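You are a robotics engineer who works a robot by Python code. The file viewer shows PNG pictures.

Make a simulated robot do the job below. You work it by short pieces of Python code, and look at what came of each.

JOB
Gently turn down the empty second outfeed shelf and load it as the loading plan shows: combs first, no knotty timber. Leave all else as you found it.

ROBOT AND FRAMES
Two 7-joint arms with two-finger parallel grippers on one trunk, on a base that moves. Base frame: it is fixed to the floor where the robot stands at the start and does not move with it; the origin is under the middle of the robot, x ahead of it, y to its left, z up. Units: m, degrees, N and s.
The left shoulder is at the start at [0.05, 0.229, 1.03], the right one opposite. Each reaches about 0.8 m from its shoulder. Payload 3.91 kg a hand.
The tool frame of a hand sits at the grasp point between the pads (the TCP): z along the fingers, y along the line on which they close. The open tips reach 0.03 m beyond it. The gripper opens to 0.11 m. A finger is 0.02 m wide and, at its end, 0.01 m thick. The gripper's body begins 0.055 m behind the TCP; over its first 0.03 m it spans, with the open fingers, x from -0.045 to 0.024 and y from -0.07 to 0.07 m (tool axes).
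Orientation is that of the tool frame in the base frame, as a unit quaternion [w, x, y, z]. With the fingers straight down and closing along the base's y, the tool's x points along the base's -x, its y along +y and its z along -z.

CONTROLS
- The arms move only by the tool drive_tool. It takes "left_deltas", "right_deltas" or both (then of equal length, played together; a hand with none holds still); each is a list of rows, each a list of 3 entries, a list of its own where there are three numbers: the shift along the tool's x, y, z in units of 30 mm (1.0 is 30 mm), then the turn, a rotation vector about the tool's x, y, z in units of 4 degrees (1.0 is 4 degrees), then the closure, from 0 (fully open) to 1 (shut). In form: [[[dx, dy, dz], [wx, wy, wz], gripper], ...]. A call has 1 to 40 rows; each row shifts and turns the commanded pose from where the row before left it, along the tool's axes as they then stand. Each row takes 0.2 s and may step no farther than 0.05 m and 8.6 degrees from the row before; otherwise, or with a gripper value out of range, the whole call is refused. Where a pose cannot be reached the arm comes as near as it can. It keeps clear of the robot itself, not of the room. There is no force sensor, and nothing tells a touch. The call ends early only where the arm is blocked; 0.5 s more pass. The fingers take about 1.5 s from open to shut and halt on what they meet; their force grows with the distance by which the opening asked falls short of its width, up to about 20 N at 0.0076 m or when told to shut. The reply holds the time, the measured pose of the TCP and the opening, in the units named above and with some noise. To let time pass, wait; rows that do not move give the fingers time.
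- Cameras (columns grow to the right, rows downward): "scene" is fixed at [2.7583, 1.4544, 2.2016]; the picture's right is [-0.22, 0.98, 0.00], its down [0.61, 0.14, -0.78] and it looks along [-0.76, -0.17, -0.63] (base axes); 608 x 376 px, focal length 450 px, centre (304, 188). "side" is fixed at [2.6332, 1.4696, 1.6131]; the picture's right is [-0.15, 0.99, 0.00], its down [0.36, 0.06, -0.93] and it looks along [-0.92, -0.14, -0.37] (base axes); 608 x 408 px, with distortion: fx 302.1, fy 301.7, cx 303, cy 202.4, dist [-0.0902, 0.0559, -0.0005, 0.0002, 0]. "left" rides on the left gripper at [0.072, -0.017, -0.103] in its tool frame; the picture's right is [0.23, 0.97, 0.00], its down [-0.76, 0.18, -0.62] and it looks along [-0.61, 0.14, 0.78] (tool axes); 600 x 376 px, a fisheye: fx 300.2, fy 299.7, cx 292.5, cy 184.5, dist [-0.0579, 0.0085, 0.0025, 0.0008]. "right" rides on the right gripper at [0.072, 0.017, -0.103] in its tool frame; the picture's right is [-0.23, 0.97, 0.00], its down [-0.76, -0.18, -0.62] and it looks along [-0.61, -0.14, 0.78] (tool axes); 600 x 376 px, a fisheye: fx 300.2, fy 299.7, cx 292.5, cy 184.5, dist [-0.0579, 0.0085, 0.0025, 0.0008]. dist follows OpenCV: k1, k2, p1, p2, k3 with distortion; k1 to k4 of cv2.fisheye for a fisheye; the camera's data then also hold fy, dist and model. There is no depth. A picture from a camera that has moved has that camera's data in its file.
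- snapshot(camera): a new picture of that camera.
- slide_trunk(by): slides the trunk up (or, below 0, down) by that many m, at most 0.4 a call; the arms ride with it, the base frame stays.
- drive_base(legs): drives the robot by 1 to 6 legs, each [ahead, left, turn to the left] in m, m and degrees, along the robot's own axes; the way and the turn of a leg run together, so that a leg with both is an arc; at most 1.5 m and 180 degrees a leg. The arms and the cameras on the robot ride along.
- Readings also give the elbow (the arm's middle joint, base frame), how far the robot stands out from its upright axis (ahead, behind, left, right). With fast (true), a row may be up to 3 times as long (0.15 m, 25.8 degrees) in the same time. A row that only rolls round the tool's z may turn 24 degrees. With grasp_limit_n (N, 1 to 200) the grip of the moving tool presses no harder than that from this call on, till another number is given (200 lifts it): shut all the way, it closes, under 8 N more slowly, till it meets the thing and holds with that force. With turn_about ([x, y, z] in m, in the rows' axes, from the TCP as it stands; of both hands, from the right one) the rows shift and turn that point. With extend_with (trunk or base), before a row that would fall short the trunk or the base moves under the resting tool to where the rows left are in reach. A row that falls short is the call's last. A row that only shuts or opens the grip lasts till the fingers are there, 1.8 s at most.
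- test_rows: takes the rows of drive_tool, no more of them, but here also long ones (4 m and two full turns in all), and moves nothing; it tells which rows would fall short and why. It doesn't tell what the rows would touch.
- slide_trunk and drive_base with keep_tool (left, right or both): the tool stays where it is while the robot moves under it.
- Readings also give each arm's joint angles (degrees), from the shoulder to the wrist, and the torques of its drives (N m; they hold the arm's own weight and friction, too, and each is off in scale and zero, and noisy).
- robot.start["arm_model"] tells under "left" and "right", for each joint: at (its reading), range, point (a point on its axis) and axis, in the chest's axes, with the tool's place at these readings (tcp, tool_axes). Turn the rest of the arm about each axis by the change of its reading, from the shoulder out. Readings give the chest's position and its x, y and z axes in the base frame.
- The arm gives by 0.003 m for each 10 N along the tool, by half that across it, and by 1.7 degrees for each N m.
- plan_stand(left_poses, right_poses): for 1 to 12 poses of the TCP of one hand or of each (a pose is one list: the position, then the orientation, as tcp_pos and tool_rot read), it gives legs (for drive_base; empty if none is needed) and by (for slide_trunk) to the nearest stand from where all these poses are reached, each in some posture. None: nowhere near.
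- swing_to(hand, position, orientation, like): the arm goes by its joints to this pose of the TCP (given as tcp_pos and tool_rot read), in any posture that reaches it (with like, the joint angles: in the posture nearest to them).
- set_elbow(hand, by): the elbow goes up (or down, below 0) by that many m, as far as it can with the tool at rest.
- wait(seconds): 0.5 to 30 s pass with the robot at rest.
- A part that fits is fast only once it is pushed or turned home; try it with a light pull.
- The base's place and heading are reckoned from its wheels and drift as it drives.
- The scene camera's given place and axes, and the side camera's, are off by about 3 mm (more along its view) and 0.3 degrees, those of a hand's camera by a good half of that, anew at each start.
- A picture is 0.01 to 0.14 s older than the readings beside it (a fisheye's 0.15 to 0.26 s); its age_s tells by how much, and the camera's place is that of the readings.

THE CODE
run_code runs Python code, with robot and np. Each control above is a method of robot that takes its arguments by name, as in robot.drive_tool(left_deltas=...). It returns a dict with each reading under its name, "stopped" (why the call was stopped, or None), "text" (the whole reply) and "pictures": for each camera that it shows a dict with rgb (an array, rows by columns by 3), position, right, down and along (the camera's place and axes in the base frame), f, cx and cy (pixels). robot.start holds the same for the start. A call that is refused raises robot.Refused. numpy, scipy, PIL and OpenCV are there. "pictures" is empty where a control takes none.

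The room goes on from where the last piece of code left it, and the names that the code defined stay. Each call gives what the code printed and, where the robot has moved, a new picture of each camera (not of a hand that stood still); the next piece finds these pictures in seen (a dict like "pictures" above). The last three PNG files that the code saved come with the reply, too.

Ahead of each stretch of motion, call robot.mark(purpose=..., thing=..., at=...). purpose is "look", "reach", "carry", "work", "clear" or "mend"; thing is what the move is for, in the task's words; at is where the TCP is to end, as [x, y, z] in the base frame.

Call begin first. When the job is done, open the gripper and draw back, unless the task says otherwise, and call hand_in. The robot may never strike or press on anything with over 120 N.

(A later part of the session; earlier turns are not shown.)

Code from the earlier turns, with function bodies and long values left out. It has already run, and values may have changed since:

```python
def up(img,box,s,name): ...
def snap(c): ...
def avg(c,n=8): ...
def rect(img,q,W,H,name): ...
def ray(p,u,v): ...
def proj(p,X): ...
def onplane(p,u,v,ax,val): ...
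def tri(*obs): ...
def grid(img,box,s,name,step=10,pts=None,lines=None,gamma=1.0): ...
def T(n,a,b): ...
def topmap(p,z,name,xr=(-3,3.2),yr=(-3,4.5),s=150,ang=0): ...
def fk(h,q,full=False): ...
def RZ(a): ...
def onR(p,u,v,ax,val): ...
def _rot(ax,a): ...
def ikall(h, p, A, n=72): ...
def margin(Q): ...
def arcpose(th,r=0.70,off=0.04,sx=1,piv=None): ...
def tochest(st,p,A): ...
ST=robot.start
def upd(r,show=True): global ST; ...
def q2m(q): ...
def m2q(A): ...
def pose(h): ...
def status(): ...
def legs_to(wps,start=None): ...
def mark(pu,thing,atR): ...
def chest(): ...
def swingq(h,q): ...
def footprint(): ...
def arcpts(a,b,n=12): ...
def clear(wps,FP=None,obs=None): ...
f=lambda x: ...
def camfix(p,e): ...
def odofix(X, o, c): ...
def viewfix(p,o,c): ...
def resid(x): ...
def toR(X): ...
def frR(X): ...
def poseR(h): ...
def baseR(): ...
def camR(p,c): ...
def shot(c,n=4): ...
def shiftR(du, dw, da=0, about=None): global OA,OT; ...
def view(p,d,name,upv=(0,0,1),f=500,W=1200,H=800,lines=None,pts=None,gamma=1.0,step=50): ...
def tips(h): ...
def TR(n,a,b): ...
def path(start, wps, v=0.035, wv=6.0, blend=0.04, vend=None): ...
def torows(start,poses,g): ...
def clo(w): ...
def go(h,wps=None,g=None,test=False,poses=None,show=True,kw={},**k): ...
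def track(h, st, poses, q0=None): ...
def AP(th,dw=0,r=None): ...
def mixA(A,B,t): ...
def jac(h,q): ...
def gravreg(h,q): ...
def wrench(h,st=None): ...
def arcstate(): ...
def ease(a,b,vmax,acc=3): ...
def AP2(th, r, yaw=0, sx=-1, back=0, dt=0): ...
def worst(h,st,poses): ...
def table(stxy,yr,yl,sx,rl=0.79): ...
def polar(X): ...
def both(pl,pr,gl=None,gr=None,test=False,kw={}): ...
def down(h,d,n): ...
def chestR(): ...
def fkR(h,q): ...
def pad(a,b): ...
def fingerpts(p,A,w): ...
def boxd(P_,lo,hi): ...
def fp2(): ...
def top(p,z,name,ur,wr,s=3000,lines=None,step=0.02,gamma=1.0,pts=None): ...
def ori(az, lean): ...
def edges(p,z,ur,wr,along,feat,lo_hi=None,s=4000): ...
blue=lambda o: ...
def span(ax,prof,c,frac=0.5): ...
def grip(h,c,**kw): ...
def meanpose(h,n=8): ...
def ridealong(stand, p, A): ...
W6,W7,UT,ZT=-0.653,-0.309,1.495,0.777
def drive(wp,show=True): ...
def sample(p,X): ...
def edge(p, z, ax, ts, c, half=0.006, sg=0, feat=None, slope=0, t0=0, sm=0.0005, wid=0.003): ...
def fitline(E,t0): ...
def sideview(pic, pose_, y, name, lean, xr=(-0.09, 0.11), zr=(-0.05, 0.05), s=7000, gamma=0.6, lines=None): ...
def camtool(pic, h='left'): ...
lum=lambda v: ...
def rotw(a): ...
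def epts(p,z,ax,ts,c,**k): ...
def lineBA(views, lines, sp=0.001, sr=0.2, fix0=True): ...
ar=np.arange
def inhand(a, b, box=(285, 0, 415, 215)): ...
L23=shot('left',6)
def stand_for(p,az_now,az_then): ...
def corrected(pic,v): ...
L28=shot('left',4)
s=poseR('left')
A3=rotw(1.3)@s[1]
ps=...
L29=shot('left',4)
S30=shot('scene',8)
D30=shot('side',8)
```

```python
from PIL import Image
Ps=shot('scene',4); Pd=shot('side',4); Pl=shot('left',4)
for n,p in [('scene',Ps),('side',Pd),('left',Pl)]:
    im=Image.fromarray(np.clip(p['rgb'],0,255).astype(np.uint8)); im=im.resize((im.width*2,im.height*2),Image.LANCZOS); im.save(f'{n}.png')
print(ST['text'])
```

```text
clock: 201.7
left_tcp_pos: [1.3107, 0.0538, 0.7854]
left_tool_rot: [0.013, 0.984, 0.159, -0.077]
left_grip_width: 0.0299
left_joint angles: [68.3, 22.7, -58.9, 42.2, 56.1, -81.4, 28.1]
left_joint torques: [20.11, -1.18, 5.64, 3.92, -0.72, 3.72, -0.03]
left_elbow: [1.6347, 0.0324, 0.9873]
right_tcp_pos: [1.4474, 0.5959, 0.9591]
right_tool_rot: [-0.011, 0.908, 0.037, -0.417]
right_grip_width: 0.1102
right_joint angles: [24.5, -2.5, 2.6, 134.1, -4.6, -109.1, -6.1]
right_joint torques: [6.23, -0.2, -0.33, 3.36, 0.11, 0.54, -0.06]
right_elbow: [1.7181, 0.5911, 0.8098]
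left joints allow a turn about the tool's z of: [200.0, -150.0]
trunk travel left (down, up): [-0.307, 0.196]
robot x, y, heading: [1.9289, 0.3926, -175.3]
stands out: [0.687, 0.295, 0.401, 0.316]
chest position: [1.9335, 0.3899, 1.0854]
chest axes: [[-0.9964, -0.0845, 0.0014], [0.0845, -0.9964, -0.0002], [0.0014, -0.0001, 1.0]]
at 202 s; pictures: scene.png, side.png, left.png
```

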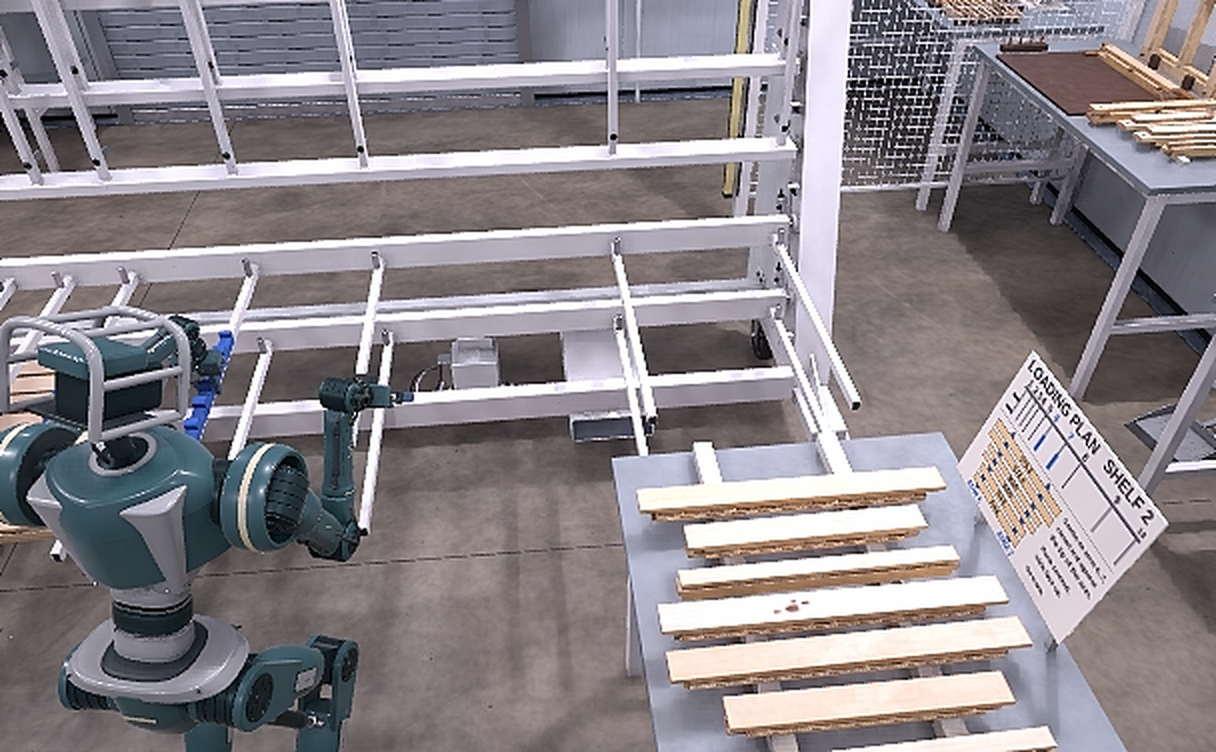

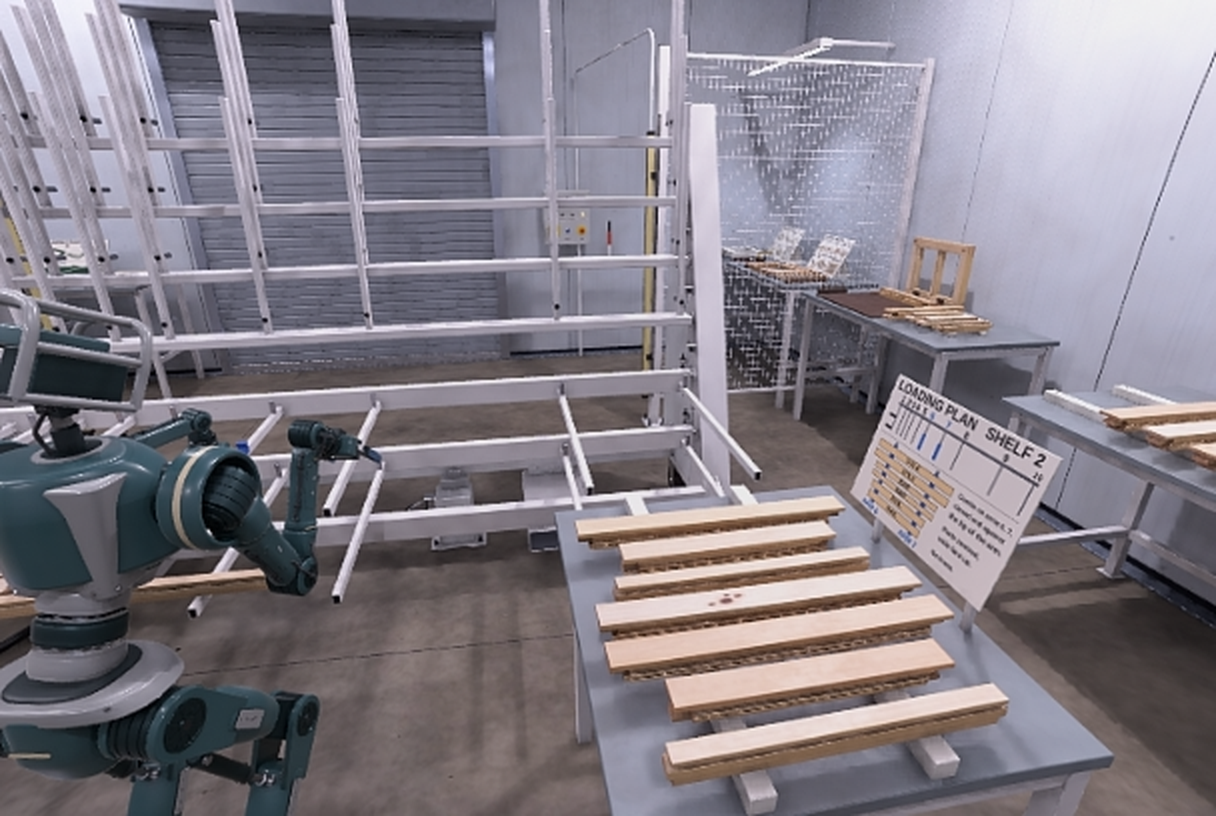

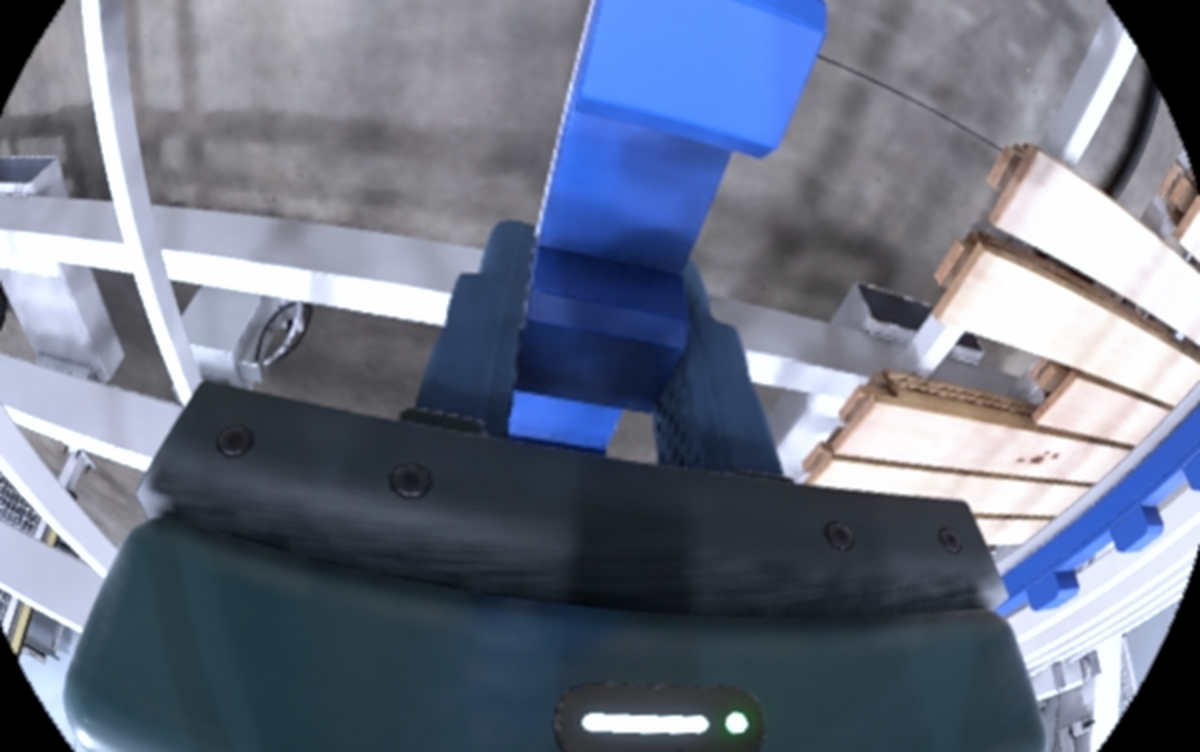

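```python
WC=(W6+W7)/2
for us in (1.094,1.1725,1.243,1.3765,1.455):
  print('slot',us)
  for lean in (10,18):
    for (ub,wb) in ((1.88,-0.25),(1.85,-0.2)):
      out=[]
      for hd in (100,110,120,130,145):
        st=(ub,wb,hd,1.087); A=ori(90,lean)
        ps=[(np.array([us,WC,z]),A) for z in (0.93,0.88,0.835)]
        m,H=track('left',st,ps)
        pc,Ac=tochest(st,*ps[-1]); D=np.linalg.norm(pc-0.19*Ac[:,2]-[.05,.229,0])
        out.append('%d: m%.0f D%.3f'%(hd,m,D))
      print('  lean',lean,(ub,wb),out)
st=(1.88,-0.25,120,1.087); A=ori(90,15)
Q=ikall('left',*tochest(st,np.array([1.094,WC,0.836]),A),n=24); np.set_printoptions(suppress=True,linewidth=160); print(Q.round(2))
st=(2.06,0.33,76,1.087)
Q=ikall('left',*tochest(st,np.array([1.859,0.995,0.889]),A),n=24); print(Q.round(2))
```

```text
94
  lean 10 (1.88, -0.25) ['100: m-1 D0.619', '110: m23 D0.604', '120: m29 D0.598', '130: m25 D0.602', '145: m-1 D0.626']
  lean 10 (1.85, -0.2) ['100: m-1 D0.617', '110: m22 D0.599', '120: m32 D0.589', '130: m32 D0.589', '145: m18 D0.607']
  lean 18 (1.88, -0.25) ['100: m-1 D0.632', '110: m-1 D0.615', '120: m18 D0.608', '130: m12 D0.610', '145: m-1 D0.632']
  lean 18 (1.85, -0.2) ['100: m-1 D0.632', '110: m-1 D0.612', '120: m25 D0.601', '130: m28 D0.599', '145: m-1 D0.615']
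slot 1.1725
  lean 10 (1.88, -0.25) ['100: m21 D0.550', '110: m32 D0.533', '120: m39 D0.525', '130: m36 D0.527', '145: m32 D0.549']
  lean 10 (1.85, -0.2) ['100: m13 D0.553', '110: m30 D0.531', '120: m35 D0.519', '130: m38 D0.517', '145: m35 D0.532']
  lean 18 (1.88, -0.25) ['100: m13 D0.564', '110: m27 D0.546', '120: m32 D0.536', '130: m33 D0.536', '145: m29 D0.556']
  lean 18 (1.85, -0.2) ['100: m-1 D0.569', '110: m22 D0.546', '120: m31 D0.532', '130: m35 D0.528', '145: m31 D0.541']
slot 1.243
  lean 10 (1.88, -0.25) ['100: m27 D0.491', '110: m33 D0.471', '120: m39 D0.461', '130: m38 D0.461', '145: m33 D0.481']
  lean 10 (1.85, -0.2) ['100: m21 D0.498', '110: m32 D0.474', '120: m38 D0.459', '130: m39 D0.454', '145: m37 D0.466']
  lean 18 (1.88, -0.25) ['100: m20 D0.507', '110: m29 D0.485', '120: m34 D0.473', '130: m35 D0.471', '145: m32 D0.488']
  lean 18 (1.85, -0.2) ['100: m10 D0.516', '110: m25 D0.490', '120: m31 D0.474', '130: m36 D0.467', '145: m33 D0.476']
slot 1.3765
  lean 10 (1.88, -0.25) ['100: m28 D0.389', '110: m28 D0.363', '120: m24 D0.346', '130: m23 D0.340', '145: m26 D0.353']
  lean 10 (1.85, -0.2) ['100: m19 D0.408', '110: m31 D0.377', '120: m26 D0.355', '130: m23 D0.342', '145: m24 D0.345']
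  lean 18 (1.88, -0.25) ['100: m20 D0.409', '110: m30 D0.381', '120: m28 D0.362', '130: m26 D0.354', '145: m28 D0.363']
  lean 18 (1.85, -0.2) ['100: m-1 D0.429', '110: m24 D0.398', '120: m30 D0.374', '130: m27 D0.359', '145: m27 D0.358']
slot 1.455
  lean 10 (1.88, -0.25) ['100: m23 D0.340', '110: m16 D0.309', '120: m11 D0.286', '130: m8 D0.275', '145: m10 D0.281']
  lean 10 (1.85, -0.2) ['100: m-1 D0.367', '110: m21 D0.333', '120: m15 D0.304', '130: m11 D0.285', '145: m9 D0.279']
  lean 18 (1.88, -0.25) ['100: m20 D0.362', '110: m20 D0.330', '120: m15 D0.306', '130: m12 D0.292', '145: m12 D0.293']
  lean 18 (1.85, -0.2) ['100: m-1 D0.391', '110: m23 D0.356', '120: m20 D0.327', '130: m15 D0.306', '145: m13 D0.296']
[[ 113.73   76.03  141.92   25.23 -150.22  -77.77 -117.62    0.11    0.53    0.01]
 [ 113.73   76.03  141.92   25.23   29.78   77.77   62.38    0.11    0.53    0.01]
 [ 105.59   73.62  135.12   25.23 -135.07  -79.78 -120.31    0.12    0.53    0.01]
 [ 105.59   73.62  135.12   25.23   44.93   79.78   59.69    0.12    0.53    0.01]
 [  97.58   71.48  128.12   25.23 -120.12  -82.41 -122.36    0.13    0.53   -0.  ]
 [  97.58   71.48  128.12   25.23   59.88   82.41   57.64    0.13    0.53   -0.  ]
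 [  89.61   69.65  120.98   25.23 -105.35  -85.47 -123.65    0.14    0.53   -0.01]
 [  89.61   69.65  120.98   25.23   74.65   85.47   56.35    0.14    0.53   -0.01]
 [  81.68   68.17  113.73   25.23  -90.7   -88.76 -124.12    0.15    0.52   -0.02]
 [  81.68   68.17  113.73   25.23   89.3    88.76   55.88    0.15    0.52   -0.02]
 [  73.74   67.06  106.42   25.23  -76.07  -92.06 -123.74    0.15    0.52   -0.03]
 [  73.74   67.06  106.42   25.23  103.93   92.06   56.26    0.15    0.52   -0.03]
 [  65.81   66.35   99.05   25.23  -61.36  -95.15 -122.53    0.15    0.52   -0.05]
 [  65.81   66.35   99.05   25.23  118.64   95.15   57.47    0.15    0.52   -0.05]
 [  57.87   66.05   91.66   25.23  -46.51  -97.84 -120.56    0.14    0.52   -0.06]
 [  57.87   66.05   91.66   25.23  133.49   97.84   59.44    0.14    0.52   -0.06]
 [  49.93   66.17   84.27   25.23  -31.47  -99.93 -117.95    0.13    0.52   -0.07]
 [  49.93   66.17   84.27   25.23  148.53   99.93   62.05    0.13    0.52   -0.07]
 [  42.     66.69   76.89   25.23  -16.28 -101.27 -114.86    0.12    0.52   -0.07]
 [  42.     66.69   76.89   25.23  163.72  101.27   65.14    0.12    0.52   -0.07]
 [  34.07   67.62   69.55   25.23   -0.98 -101.77 -111.51    0.11    0.52   -0.08]
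 [  26.13   68.94   62.27   25.23   14.33 -101.38 -108.15    0.1     0.52   -0.08]
 [  18.18   70.61   55.08   25.23   29.54 -100.14 -105.01    0.09    0.53   -0.08]
 [  18.18   70.61   55.08   25.23 -150.46  100.14   74.99    0.09    0.53   -0.08]
 [  10.2    72.62   48.01   25.23   44.6   -98.14 -102.33    0.08    0.53   -0.07]
 [  10.2    72.62   48.01   25.23 -135.4    98.14   77.67    0.08    0.53   -0.07]
 [   2.12   74.91   41.11   25.23   59.48  -95.52 -100.27    0.07    0.53   -0.07]
 [   2.12   74.91   41.11   25.23 -120.52   95.52   79.73    0.07    0.53   -0.07]
 [  -6.13   77.46   34.47   25.23   74.2   -92.47  -98.96    0.06    0.53   -0.06]
 [  -6.13   77.46   34.47   25.23 -105.8    92.47   81.04    0.06    0.53   -0.06]
 [ -14.79   80.21   28.31   25.23   88.83  -89.19  -98.47    0.06    0.54   -0.05]
 [ -14.79   80.21   28.31   25.23  -91.17   89.19   81.53    0.06    0.54   -0.05]
 [ -24.43   83.12   23.21   25.23  103.48  -85.89  -98.83    0.05    0.54   -0.03]
 [ -24.43   83.12   23.21   25.23  -76.52   85.89   81.17    0.05    0.54   -0.03]
 [ -37.5    86.11   21.57   25.23  118.23  -82.78 -100.02    0.06    0.54   -0.02]
 [ -37.5    86.11   21.57   25.23  -61.77   82.78   79.98    0.06    0.54   -0.02]]
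[[ 113.86  -12.87  135.35   73.68 -118.49  -50.1   -32.89    0.33    0.17    0.11]
 [ 113.86  -12.87  135.35   73.68   61.51   50.1   147.11    0.33    0.17    0.11]
 [ 106.66  -18.36  121.27   73.68 -104.18  -58.6   -36.97    0.34    0.15    0.08]
 [ 106.66  -18.36  121.27   73.68   75.82   58.6   143.03    0.34    0.15    0.08]
 [  98.05  -21.92  106.17   73.68  -91.62  -67.63  -38.37    0.34    0.13    0.04]
 [  98.05  -21.92  106.17   73.68   88.38   67.63  141.63    0.34    0.13    0.04]
 [  79.09  -22.04   74.61   73.68  -68.38  -85.5   -35.15    0.34    0.13   -0.05]
 [  79.09  -22.04   74.61   73.68  111.62   85.5   144.85    0.34    0.13   -0.05]
 [  70.41  -18.58   59.45   73.68  -56.49  -93.58  -30.93    0.34    0.15   -0.09]
 [  70.41  -18.58   59.45   73.68  123.51   93.58  149.07    0.34    0.15   -0.09]
 [  63.13  -13.18   45.33   73.68  -43.84 -100.59  -25.05    0.33    0.17   -0.13]
 [  63.13  -13.18   45.33   73.68  136.16  100.59  154.95    0.33    0.17   -0.13]
 [  57.52   -6.29   32.24   73.68  -30.18 -106.09  -17.57    0.32    0.21   -0.15]
 [  57.52   -6.29   32.24   73.68  149.82  106.09  162.43    0.32    0.21   -0.15]
 [  53.64    1.65   19.95   73.68  -15.55 -109.64   -8.74    0.31    0.24   -0.17]
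 [  51.49   10.23    8.04   73.68   -0.28 -110.9     0.88    0.3     0.29   -0.17]
 [  51.17   19.06   -4.01   73.68   15.   -109.73   10.53    0.29    0.33   -0.17]
 [  52.91   27.75  -16.84   73.68   29.66 -106.25   19.39    0.28    0.37   -0.15]
 [  52.91   27.75  -16.84   73.68 -150.34  106.25 -160.61    0.28    0.37   -0.15]
 [  57.14   35.82  -31.2    73.68   43.36 -100.82   26.93    0.28    0.4    -0.13]
 [  57.14   35.82  -31.2    73.68 -136.64  100.82 -153.07    0.28    0.4    -0.13]
 [  64.4    42.65  -47.94   73.68   56.04  -93.86   32.87    0.27    0.43   -0.09]
 [  64.4    42.65  -47.94   73.68 -123.96   93.86 -147.13    0.27    0.43   -0.09]
 [  74.98   47.38  -67.57   73.68   67.95  -85.81   37.15    0.27    0.44   -0.05]
 [  74.98   47.38  -67.57   73.68 -112.05   85.81 -142.85    0.27    0.44   -0.05]
 [  88.     49.15  -89.44   73.68   79.49  -77.05   39.73    0.27    0.45   -0.01]
 [  88.     49.15  -89.44   73.68 -100.51   77.05 -140.27    0.27    0.45   -0.01]
 [ 101.09   47.54 -111.38   73.68   91.18  -67.97   40.51    0.27    0.45    0.04]
 [ 101.09   47.54 -111.38   73.68  -88.82   67.97 -139.49    0.27    0.45    0.04]
 [ 111.83   42.94 -131.15   73.68  103.69  -58.92   39.19    0.28    0.43    0.08]
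 [ 111.83   42.94 -131.15   73.68  -76.31   58.92 -140.81    0.28    0.43    0.08]]
at 202 s; pictures: none, as the robot has not moved
```

```python
Ps=shot('scene',8); Pd=shot('side',8)
print(Ps['position'],Pd['position'])
top(Pd,0.883,'td.png',(1.75,2.5),(0.62,1.38),s=1500,step=0.05)
top(Ps,0.883,'ts.png',(1.65,2.45),(0.62,1.38),s=1500,step=0.05)
grid(Pd['rgb'],(280,235,520,408),5,'g.png',step=20)
```

```text
[3.0767 0.4989 2.1991] [2.966  0.5528 1.6149]
at 202 s; pictures: td.png, ts.png, g.png
```

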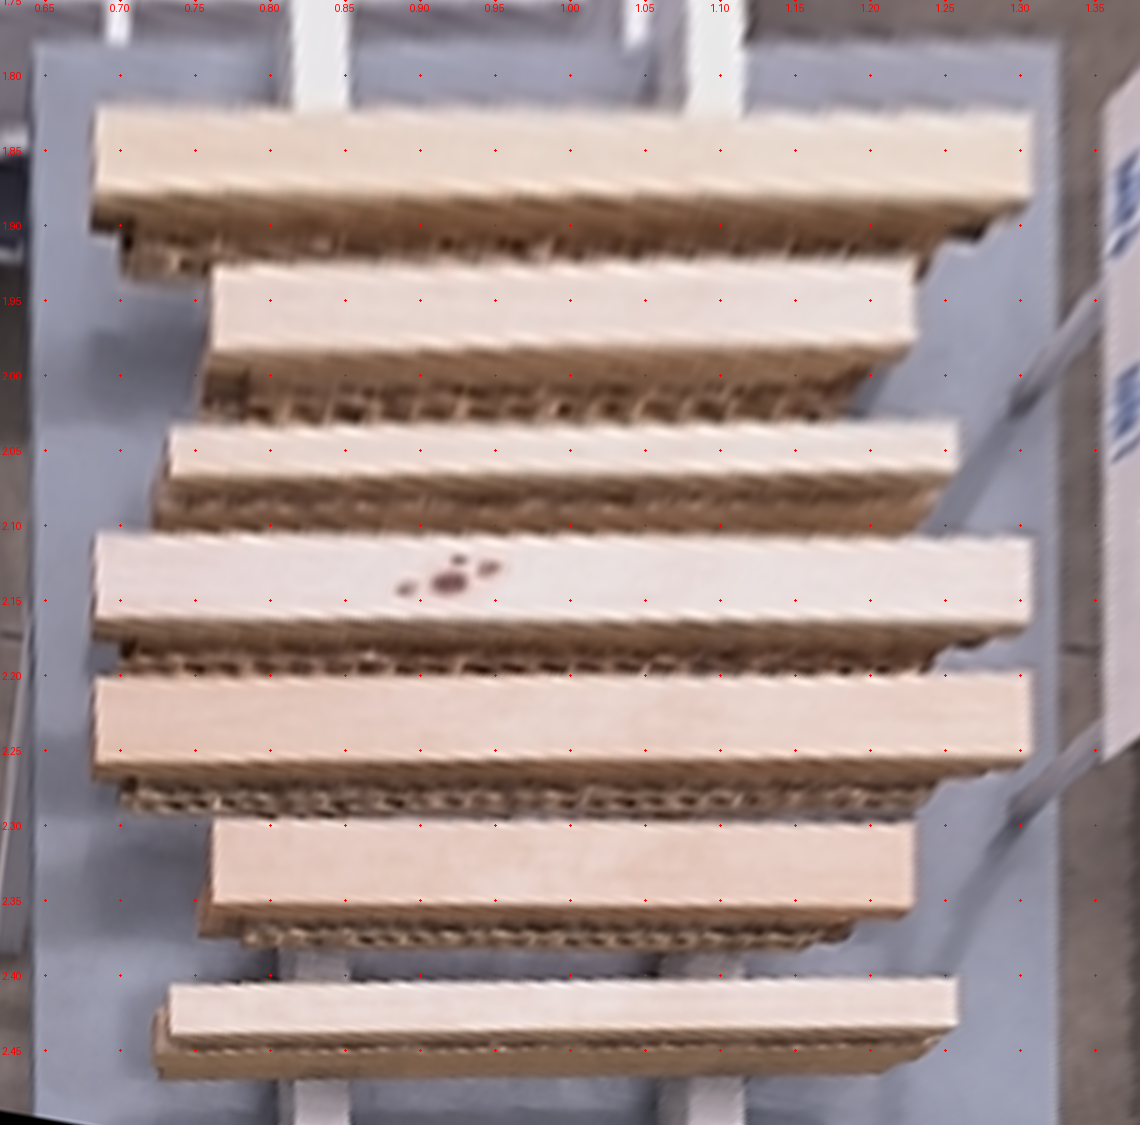

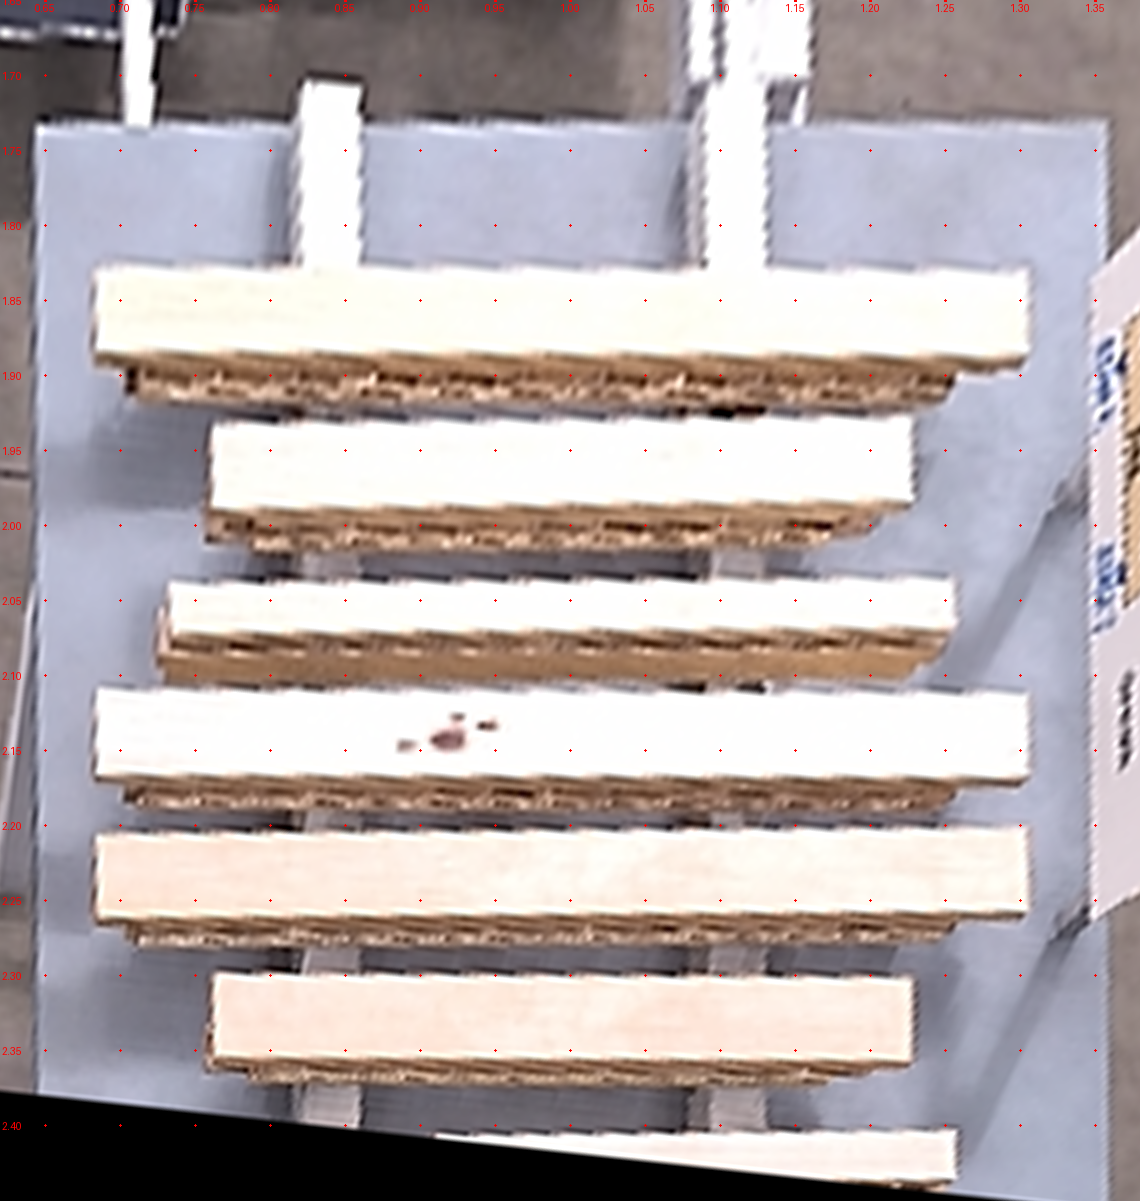

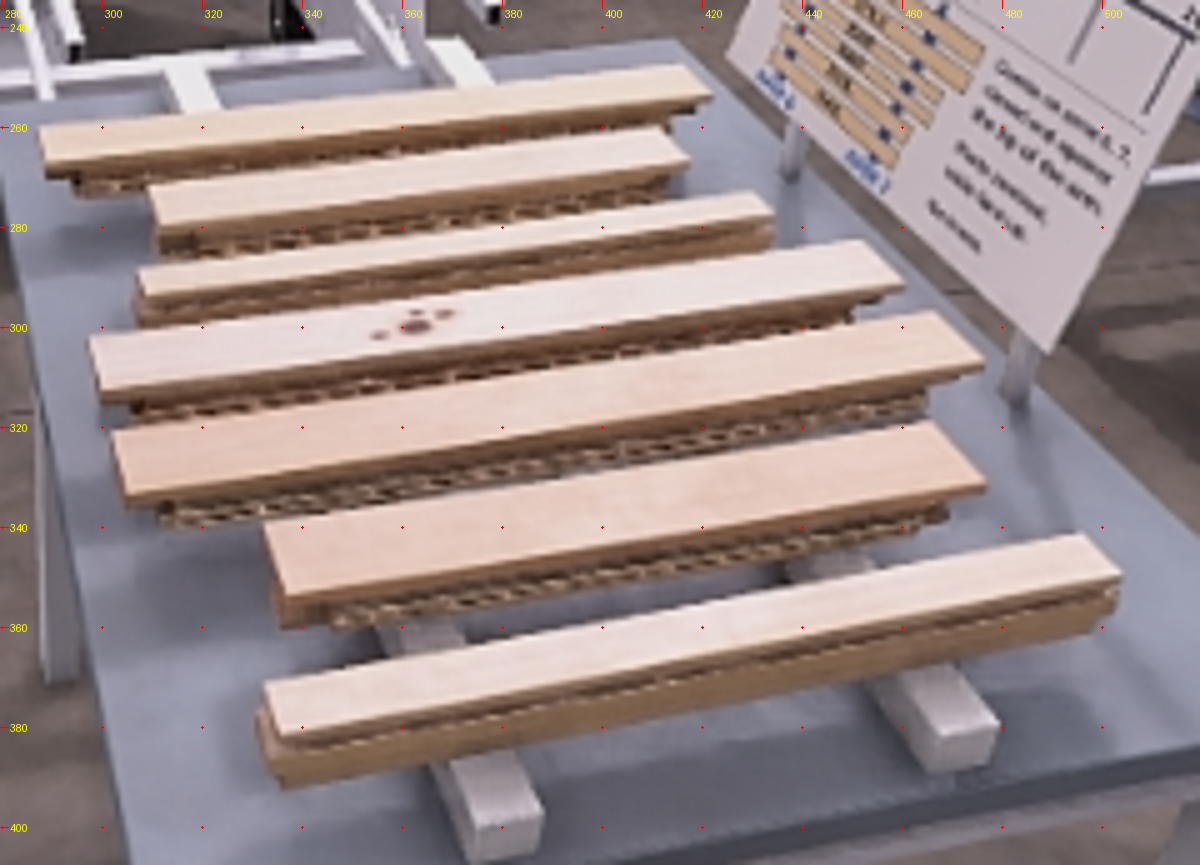

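```python
ZP=0.889; ZD=0.836
def testseq(seq,g=0.3):
    s=poseR('left'); ps=[ridealong(st,np.array(p,float),A) for st,p,A in seq]
    rows=torows(s,ps,g); r=robot.test_rows(left_deltas=rows); print(len(rows),r['text'][:900]); return r
def segd(a,b,c,d):
    t=np.linspace(0,1,25)[:,None]; P=a+t*(b-a); Q=c+t*(d-c); return np.linalg.norm(P[:,None]-Q[None],axis=2).min()
def clearance(L=0.312):
    p,A=poseR('left'); e=toR(np.array(ST['left_elbow'])); w=p-0.19*A[:,2]; b=baseR(); S=np.array([b[0],b[1],ST['chest position'][2]])+RZ(b[2])@[.05,.229,0]
    d=np.cross(A[:,1],[0,0,1.]); d/=np.linalg.norm(d)
    print('  elbow',e.round(3),'forearm-part %.3f upper-part %.3f'%(segd(e,w,p-L*d,p+L*d),segd(S,e,p-L*d,p+L*d)))
SP=(1.98,0.33,85); SD=(1.87,-0.24,130)
b=tuple(baseR()); p0,A0=poseR('left')
A=ori(90,12)
seq=[(b,p0+[0,0,0.08],A0),(SP,(1.859,0.985,0.99),ori(90,18)),(SP,(1.859,0.995,ZP),A),(SP,(1.859,0.995,0.97),A),(SD,(1.094,WC,0.94),A),(SD,(1.094,WC,ZD),A),(SD,(1.094,WC,0.93),A)]
testseq(seq)
print(ridealong(SP,np.array([1.859,0.985,0.99]),ori(90,18)))
for a,b_ in ((b,SP),(SP,SD)):
    print(np.round(arcpts(a,b_,7),3))
clearance()
```

```text
7 every row is in reach
(array([ 1.3015, -0.2032,  0.99  ]), array([[ 0.9404, -0.1493, -0.3056],
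       [-0.142 , -0.9888,  0.0461],
       [-0.309 ,  0.    , -0.9511]]))
[[   1.967   -0.181 -193.586]
 [   1.917   -0.103 -207.154]
 [   1.887   -0.016 -220.723]
 [   1.879    0.077 -234.291]
 [   1.892    0.168 -247.859]
 [   1.926    0.254 -261.428]
 [   1.98     0.33  -274.996]]
[[  1.98    0.33   85.   ]
 [  1.931   0.244  92.5  ]
 [  1.893   0.152 100.   ]
 [  1.868   0.056 107.5  ]
 [  1.856  -0.042 115.   ]
 [  1.857  -0.142 122.5  ]
 [  1.87   -0.24  130.   ]]
  elbow [ 1.575 -0.431  0.987] forearm-part 0.188 upper-part 0.236
at 202 s; pictures: scene, side
```

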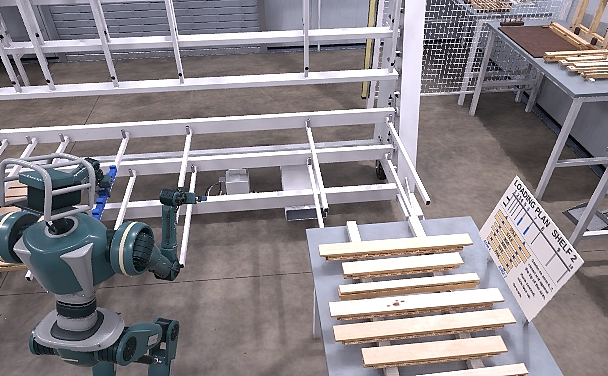

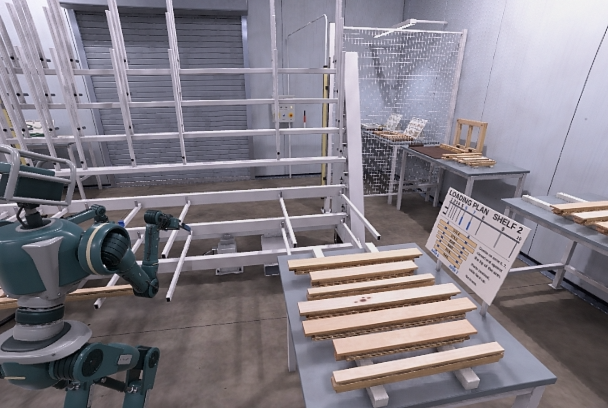

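```python
SP=(2.03,0.33,82)
ph,Ah=ridealong(SP,np.array([1.859,0.985,0.99]),ori(90,18))
print(np.round(arcpts(tuple(baseR()),SP,7),3))
p0,A0=poseR('left')
mark('clear','comb on arm 7',ph)
grip('left',clo(0.080))
go('left',[(p0+[0,0,0.08],A0),(ph,Ah)],v=0.042)
clearance()
mark('reach','first stile',[1.859,0.995,ZP])
drive([SP])
clearance()
```

```text
[[   1.967   -0.181 -193.586]
 [   1.923   -0.099 -207.654]
 [   1.9     -0.007 -221.723]
 [   1.9      0.086 -235.791]
 [   1.923    0.178 -249.859]
 [   1.967    0.26  -263.928]
 [   2.03     0.33  -277.996]]
  grip 0.0801
t 204.8 baseR [   1.9673   -0.1813 -193.5861] chest z 1.086 out [0.656, 0.295, 0.447, 0.316]
  left [ 1.2985 -0.2903  0.9895] x [ 0.946 -0.089 -0.31 ] z [-0.309  0.028 -0.951] w 0.0801 q [80.7, 30.8, -54.6, 68.0, 58.3, -99.9, 34.9] tq [15.14, -0.38, 5.75, 1.19, -0.04, 0.25, 0.03]
  right [1.5714 0.1635 0.9592] x [ 0.64  -0.133 -0.757] z [-0.723  0.228 -0.652] w 0.1102 q [24.6, -2.5, 2.6, 134.1, -4.6, -109.2, -6.1] tq [6.02, 0.21, -0.55, 3.39, 0.1, 0.56, -0.04]
  miss [-0.0002 -0.0025 -0.0005] ang [-0.03  0.08  0.22] 
  elbow [ 1.572 -0.474  1.053] forearm-part 0.145 upper-part 0.157
t 208.8 baseR [ 2.0365  0.3244 82.6139] chest z 1.0846 out [0.655, 0.295, 0.447, 0.316]
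  left [1.8626 0.984  0.9903] x [ 0.008 -0.951 -0.309] z [-0.003  0.309 -0.951] w 0.0801 q [80.7, 30.7, -54.6, 68.0, 58.3, -100.0, 35.0] tq [14.35, 0.43, 5.87, 1.91, -0.01, 0.4, 0.05]
  right [2.3411 0.755  0.9597] x [-0.067 -0.651 -0.756] z [ 0.155  0.741 -0.653] w 0.1102 q [24.6, -2.5, 2.6, 134.1, -4.6, -109.2, -6.1] tq [6.21, 0.47, -0.43, 3.75, -0.02, 0.6, -0.01]
  elbow [1.71  0.693 1.054] forearm-part 0.144 upper-part 0.156
at 209 s; pictures: scene, right, left, side
```

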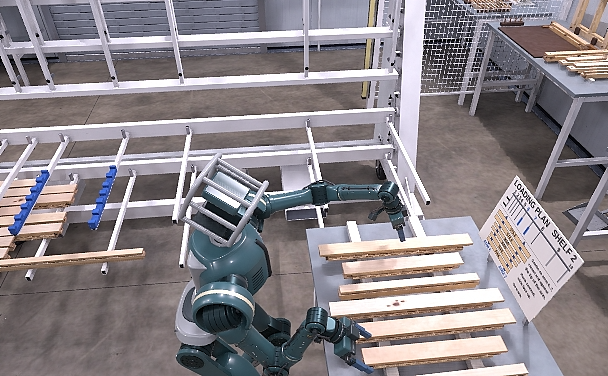

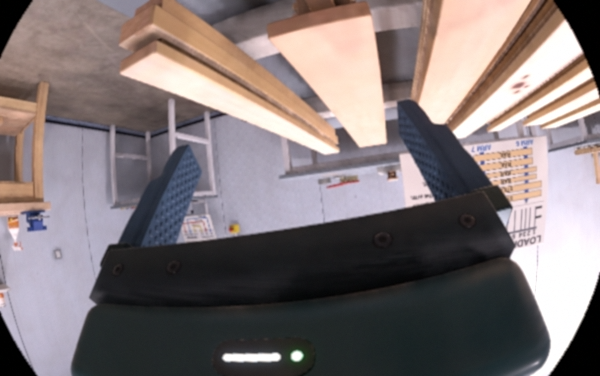

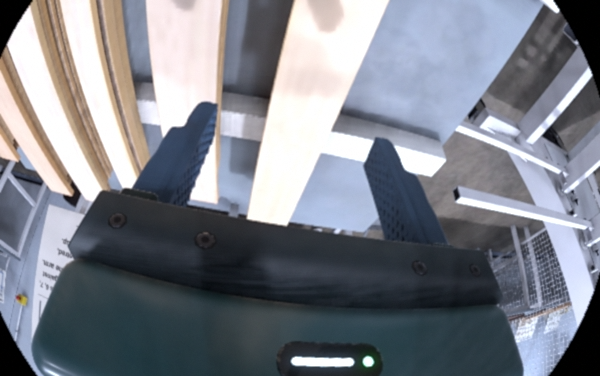

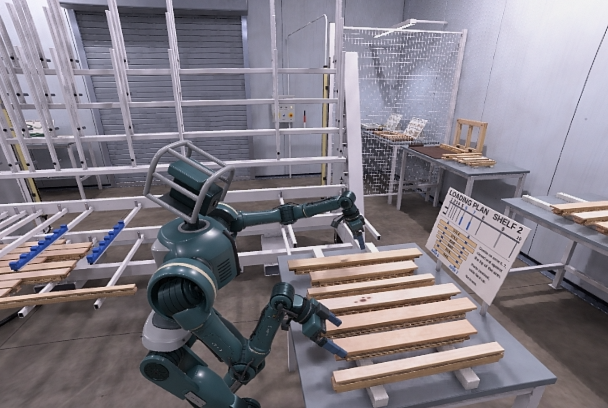

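```python
Pl=shot('left',6); Pr=shot('right',6); Ps=shot('scene',6); Pd=shot('side',6)
top(Pl,0.883,'tl.png',(1.72,2.1),(0.9,1.34),s=2600)
top(Pl,0.833,'tl2.png',(1.62,2.0),(0.9,1.34),s=2600)
V=view(Pr,np.array([2.33,0.76,0.86])-Pr['position'],'vr.png',f=600,W=1200,H=800,step=100)
print(Pl['position'],Pr['position'])
```

```text
[1.879  0.8808 1.0657] [2.3028 0.6362 0.9721]
at 209 s; pictures: tl.png, tl2.png, vr.png
```

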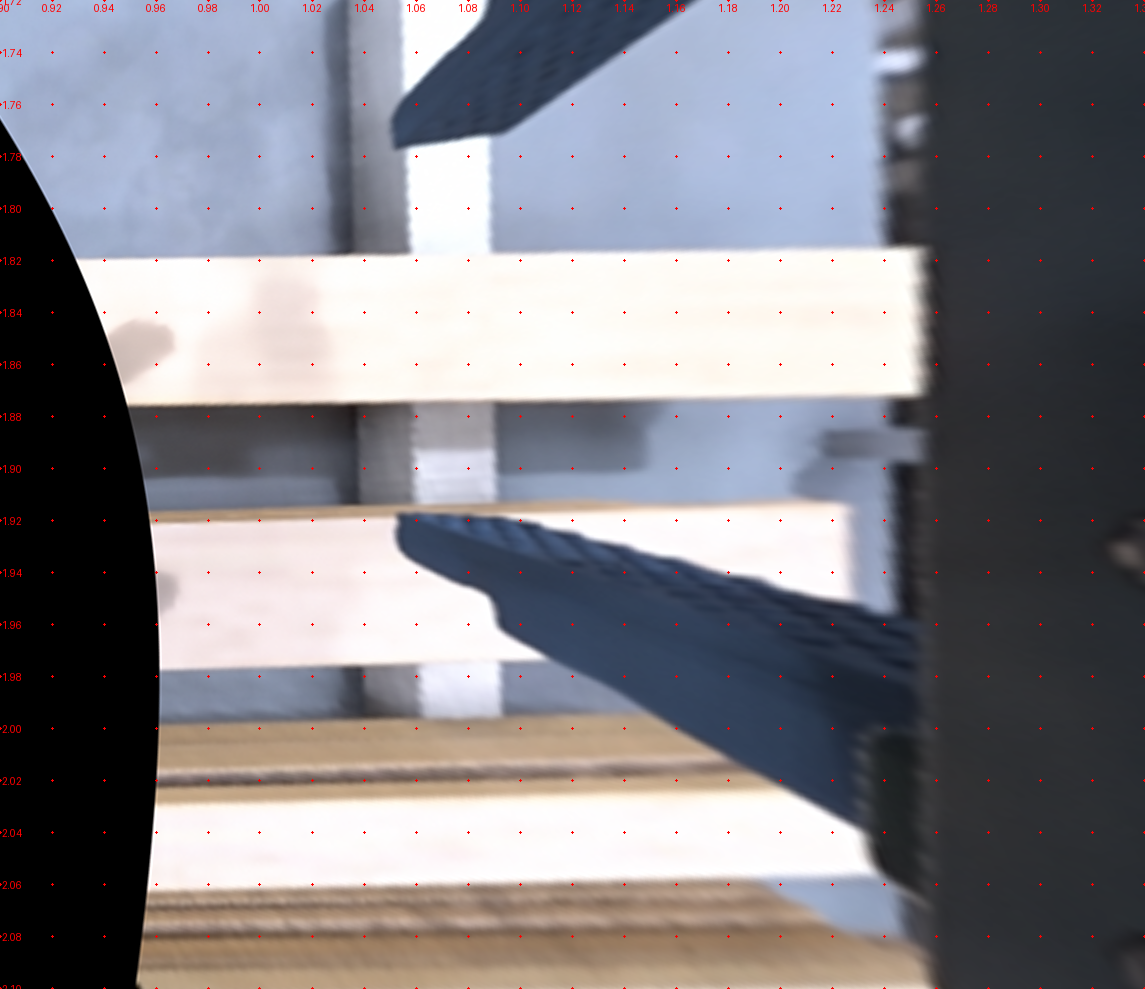

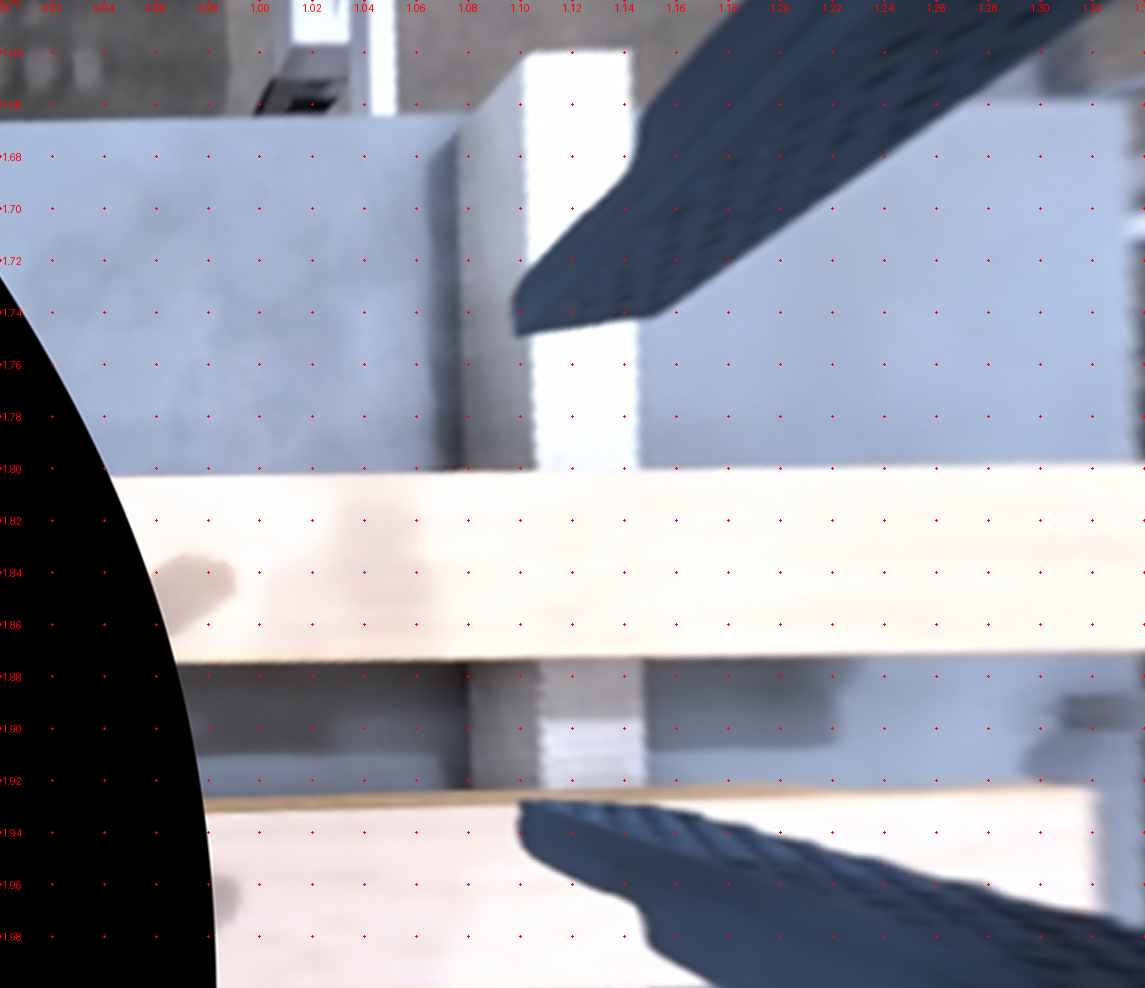

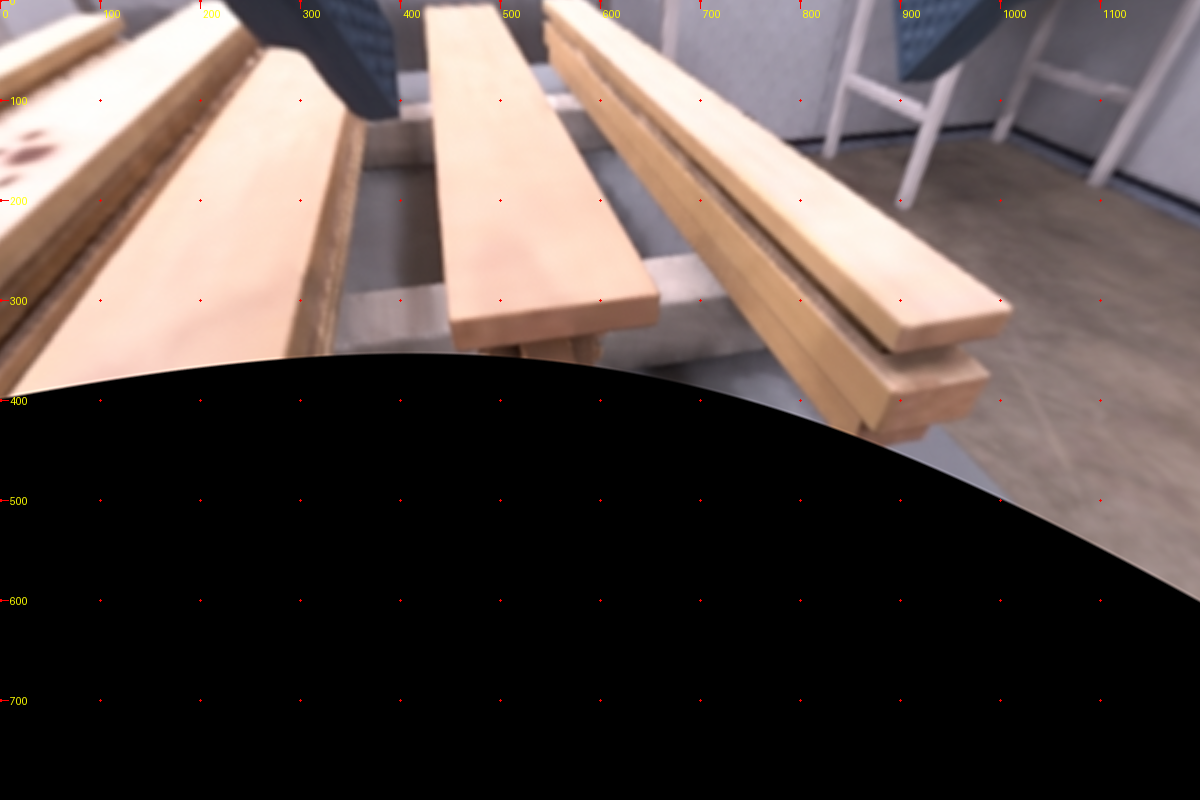

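```python
def partfit(p,uc,hw,ts,z=0.883,half=0.008,slope=0):
    a=fitline(edge(p,z,1,ts,uc-hw,half=half,sg=1,slope=slope,t0=0.995),0.995); b=fitline(edge(p,z,1,ts,uc+hw,half=half,sg=-1,slope=slope,t0=0.995),0.995)
    print('  ',a,b,'centre %.4f width %.4f yaw %.2f'%((a[0]+b[0])/2,b[0]-a[0],(a[1]+b[1])/2)); return (a[0]+b[0])/2,b[0]-a[0],(a[1]+b[1])/2
print('left'); partfit(Pl,1.8467,0.0285,ar(0.98,1.24,0.01))
partfit(Pl,1.949,0.0285,ar(0.97,1.045,0.005),half=0.004,slope=-0.025)
partfit(Pl,2.045,0.017,ar(0.98,1.18,0.01),half=0.004,slope=-0.02)
print('table edge',fitline(edge(Pl,0.80,1,np.r_[ar(0.9,1.0,0.01),ar(1.04,1.09,0.01)],1.635,half=0.012),0.995))
for z in (0.83,0.833):
    print('batten',z,fitline(edge(Pl,z,0,np.r_[ar(1.65,1.71,0.005),ar(1.76,1.795,0.005),ar(1.90,1.92,0.005)],1.106,half=0.008,sg=1),1.847),fitline(edge(Pl,z,0,np.r_[ar(1.65,1.67,0.005),ar(1.755,1.795,0.005),ar(1.90,1.92,0.005)],1.147,half=0.008,sg=-1),1.847))
for nm,p,du in (('scene',Ps,0),('side',Pd,-0.003)):
    print(nm)
    for uc,hw in ((1.859,.028),(1.959,.028),(2.054,.018),(2.139,.028),(2.232,.028),(2.328,.028),(2.421,.018)):
        if nm=='scene' and uc>2.4: continue
        partfit(p,uc+du,hw,ar(0.85 if uc>2.1 else 0.78,1.21,0.01))
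```

```text
left
   (1.81877, -0.795, 0.07, 21, 26) (1.87521, -0.787, 0.18, 26, 26) centre 1.8470 width 0.0564 yaw -0.79
   (1.92029, -1.645, 0.06, 14, 15) (1.97657, -1.383, 0.07, 15, 15) centre 1.9484 width 0.0563 yaw -1.51
   (2.02845, -1.441, 0.1, 20, 20) (2.06174, -1.315, 0.07, 18, 20) centre 2.0451 width 0.0333 yaw -1.38
table edge (1.63488, -1.056, 0.08, 12, 16)
batten 0.83 (1.10934, 1.569, 0.35, 25, 25) (1.15004, 1.197, 0.16, 16, 19)
batten 0.833 (1.10638, 1.557, 0.32, 24, 25) (1.14656, 1.237, 0.16, 16, 19)
scene
   (1.8292, 0.34, 0.84, 33, 43) (1.88594, 0.339, 0.57, 39, 43) centre 1.8576 width 0.0567 yaw 0.34
   (1.93001, -0.649, 0.57, 39, 43) (1.98657, -0.696, 0.48, 39, 43) centre 1.9583 width 0.0566 yaw -0.67
   (2.03707, -0.438, 0.6, 41, 43) (2.07019, -0.417, 0.44, 37, 43) centre 2.0536 width 0.0331 yaw -0.43
   (2.11082, 0.234, 0.51, 32, 36) (2.16725, 0.2, 0.46, 36, 36) centre 2.1390 width 0.0564 yaw 0.22
   (2.20357, -0.381, 0.52, 36, 36) (2.25944, -0.401, 0.41, 36, 36) centre 2.2315 width 0.0559 yaw -0.39
   (2.30007, 0.301, 0.44, 36, 36) (2.35591, 0.231, 0.44, 36, 36) centre 2.3280 width 0.0558 yaw 0.27
side
   (1.82353, 0.615, 1.04, 35, 43) (1.87999, 0.309, 1.02, 39, 43) centre 1.8518 width 0.0565 yaw 0.46
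   (1.92418, -0.569, 1.9, 42, 43) (1.98183, -0.61, 1.14, 43, 43) centre 1.9530 width 0.0576 yaw -0.59
   (2.03263, -0.293, 1.53, 43, 43) (2.06609, -0.378, 0.61, 41, 43) centre 2.0494 width 0.0335 yaw -0.34
   (2.10686, 0.322, 0.86, 35, 36) (2.16311, 0.216, 0.46, 34, 36) centre 2.1350 width 0.0562 yaw 0.27
   (2.19979, 0.019, 0.61, 34, 36) (2.25624, -0.391, 0.31, 32, 36) centre 2.2280 width 0.0564 yaw -0.19
   (2.29695, 0.536, 0.5, 36, 36) (2.35315, 0.277, 0.33, 36, 36) centre 2.3251 width 0.0562 yaw 0.41
   (2.40389, -0.492, 0.34, 36, 36) (2.43645, -0.556, 0.24, 36, 36) centre 2.4202 width 0.0326 yaw -0.52
at 209 s; pictures: none, as the robot has not moved
```

```python
shiftR(0.0106,0.006,-1.1,about=(1.847,0.989))
status()
Pl=shot('left',8); Pr=shot('right',8)
partfit(Pl,1.8576,0.028,ar(0.99,1.24,0.01),z=0.884)
partfit(Pl,1.9583,0.028,ar(0.98,1.05,0.005),z=0.884,half=0.004,slope=-0.01)
partfit(Pr,2.328,0.028,ar(0.78,1.0,0.01),z=0.884,half=0.008)
partfit(Pr,2.421,0.0165,ar(0.78,1.1,0.01),z=0.884,half=0.006)
top(Pl,0.832,'tl2.png',(1.88,2.12),(0.98,1.24),s=4500,step=0.01,gamma=0.8)
top(Pr,0.832,'tr2.png',(2.15,2.48),(0.72,1.0),s=3600,step=0.01,gamma=0.8)
print(Pl['position'],Pr['position'])
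```

```text
t 208.8 baseR [ 2.0343  0.3269 81.5139] chest z 1.0846 out [0.655, 0.295, 0.447, 0.316]
  left [1.8731 0.9897 0.9903] x [-0.01  -0.951 -0.309] z [ 0.003  0.309 -0.951] w 0.0801 q [80.7, 30.7, -54.6, 68.0, 58.3, -100.0, 35.0] tq [14.35, 0.43, 5.87, 1.91, -0.01, 0.4, 0.05]
  right [2.3471 0.7515 0.9597] x [-0.079 -0.65  -0.756] z [ 0.17   0.738 -0.653] w 0.1102 q [24.6, -2.5, 2.6, 134.1, -4.6, -109.2, -6.1] tq [6.21, 0.47, -0.43, 3.75, -0.02, 0.6, -0.01]
   (1.82976, 0.305, 0.1, 21, 25) (1.88602, 0.269, 0.13, 22, 25) centre 1.8579 width 0.0563 yaw 0.29
   (1.93076, -0.471, 0.06, 15, 15) (1.98671, -0.25, 0.06, 15, 15) centre 1.9587 width 0.0559 yaw -0.36
   (2.29977, 0.307, 0.13, 18, 22) (2.3582, 0.434, 0.07, 18, 22) centre 2.3290 width 0.0584 yaw 0.37
   (2.40771, 1.553, 2.06, 33, 33) (2.44255, -0.088, 0.05, 30, 33) centre 2.4251 width 0.0348 yaw 0.73
[1.8876 0.8862 1.0657] [2.3065 0.6335 0.9721]
at 209 s; pictures: tl2.png, tr2.png
```

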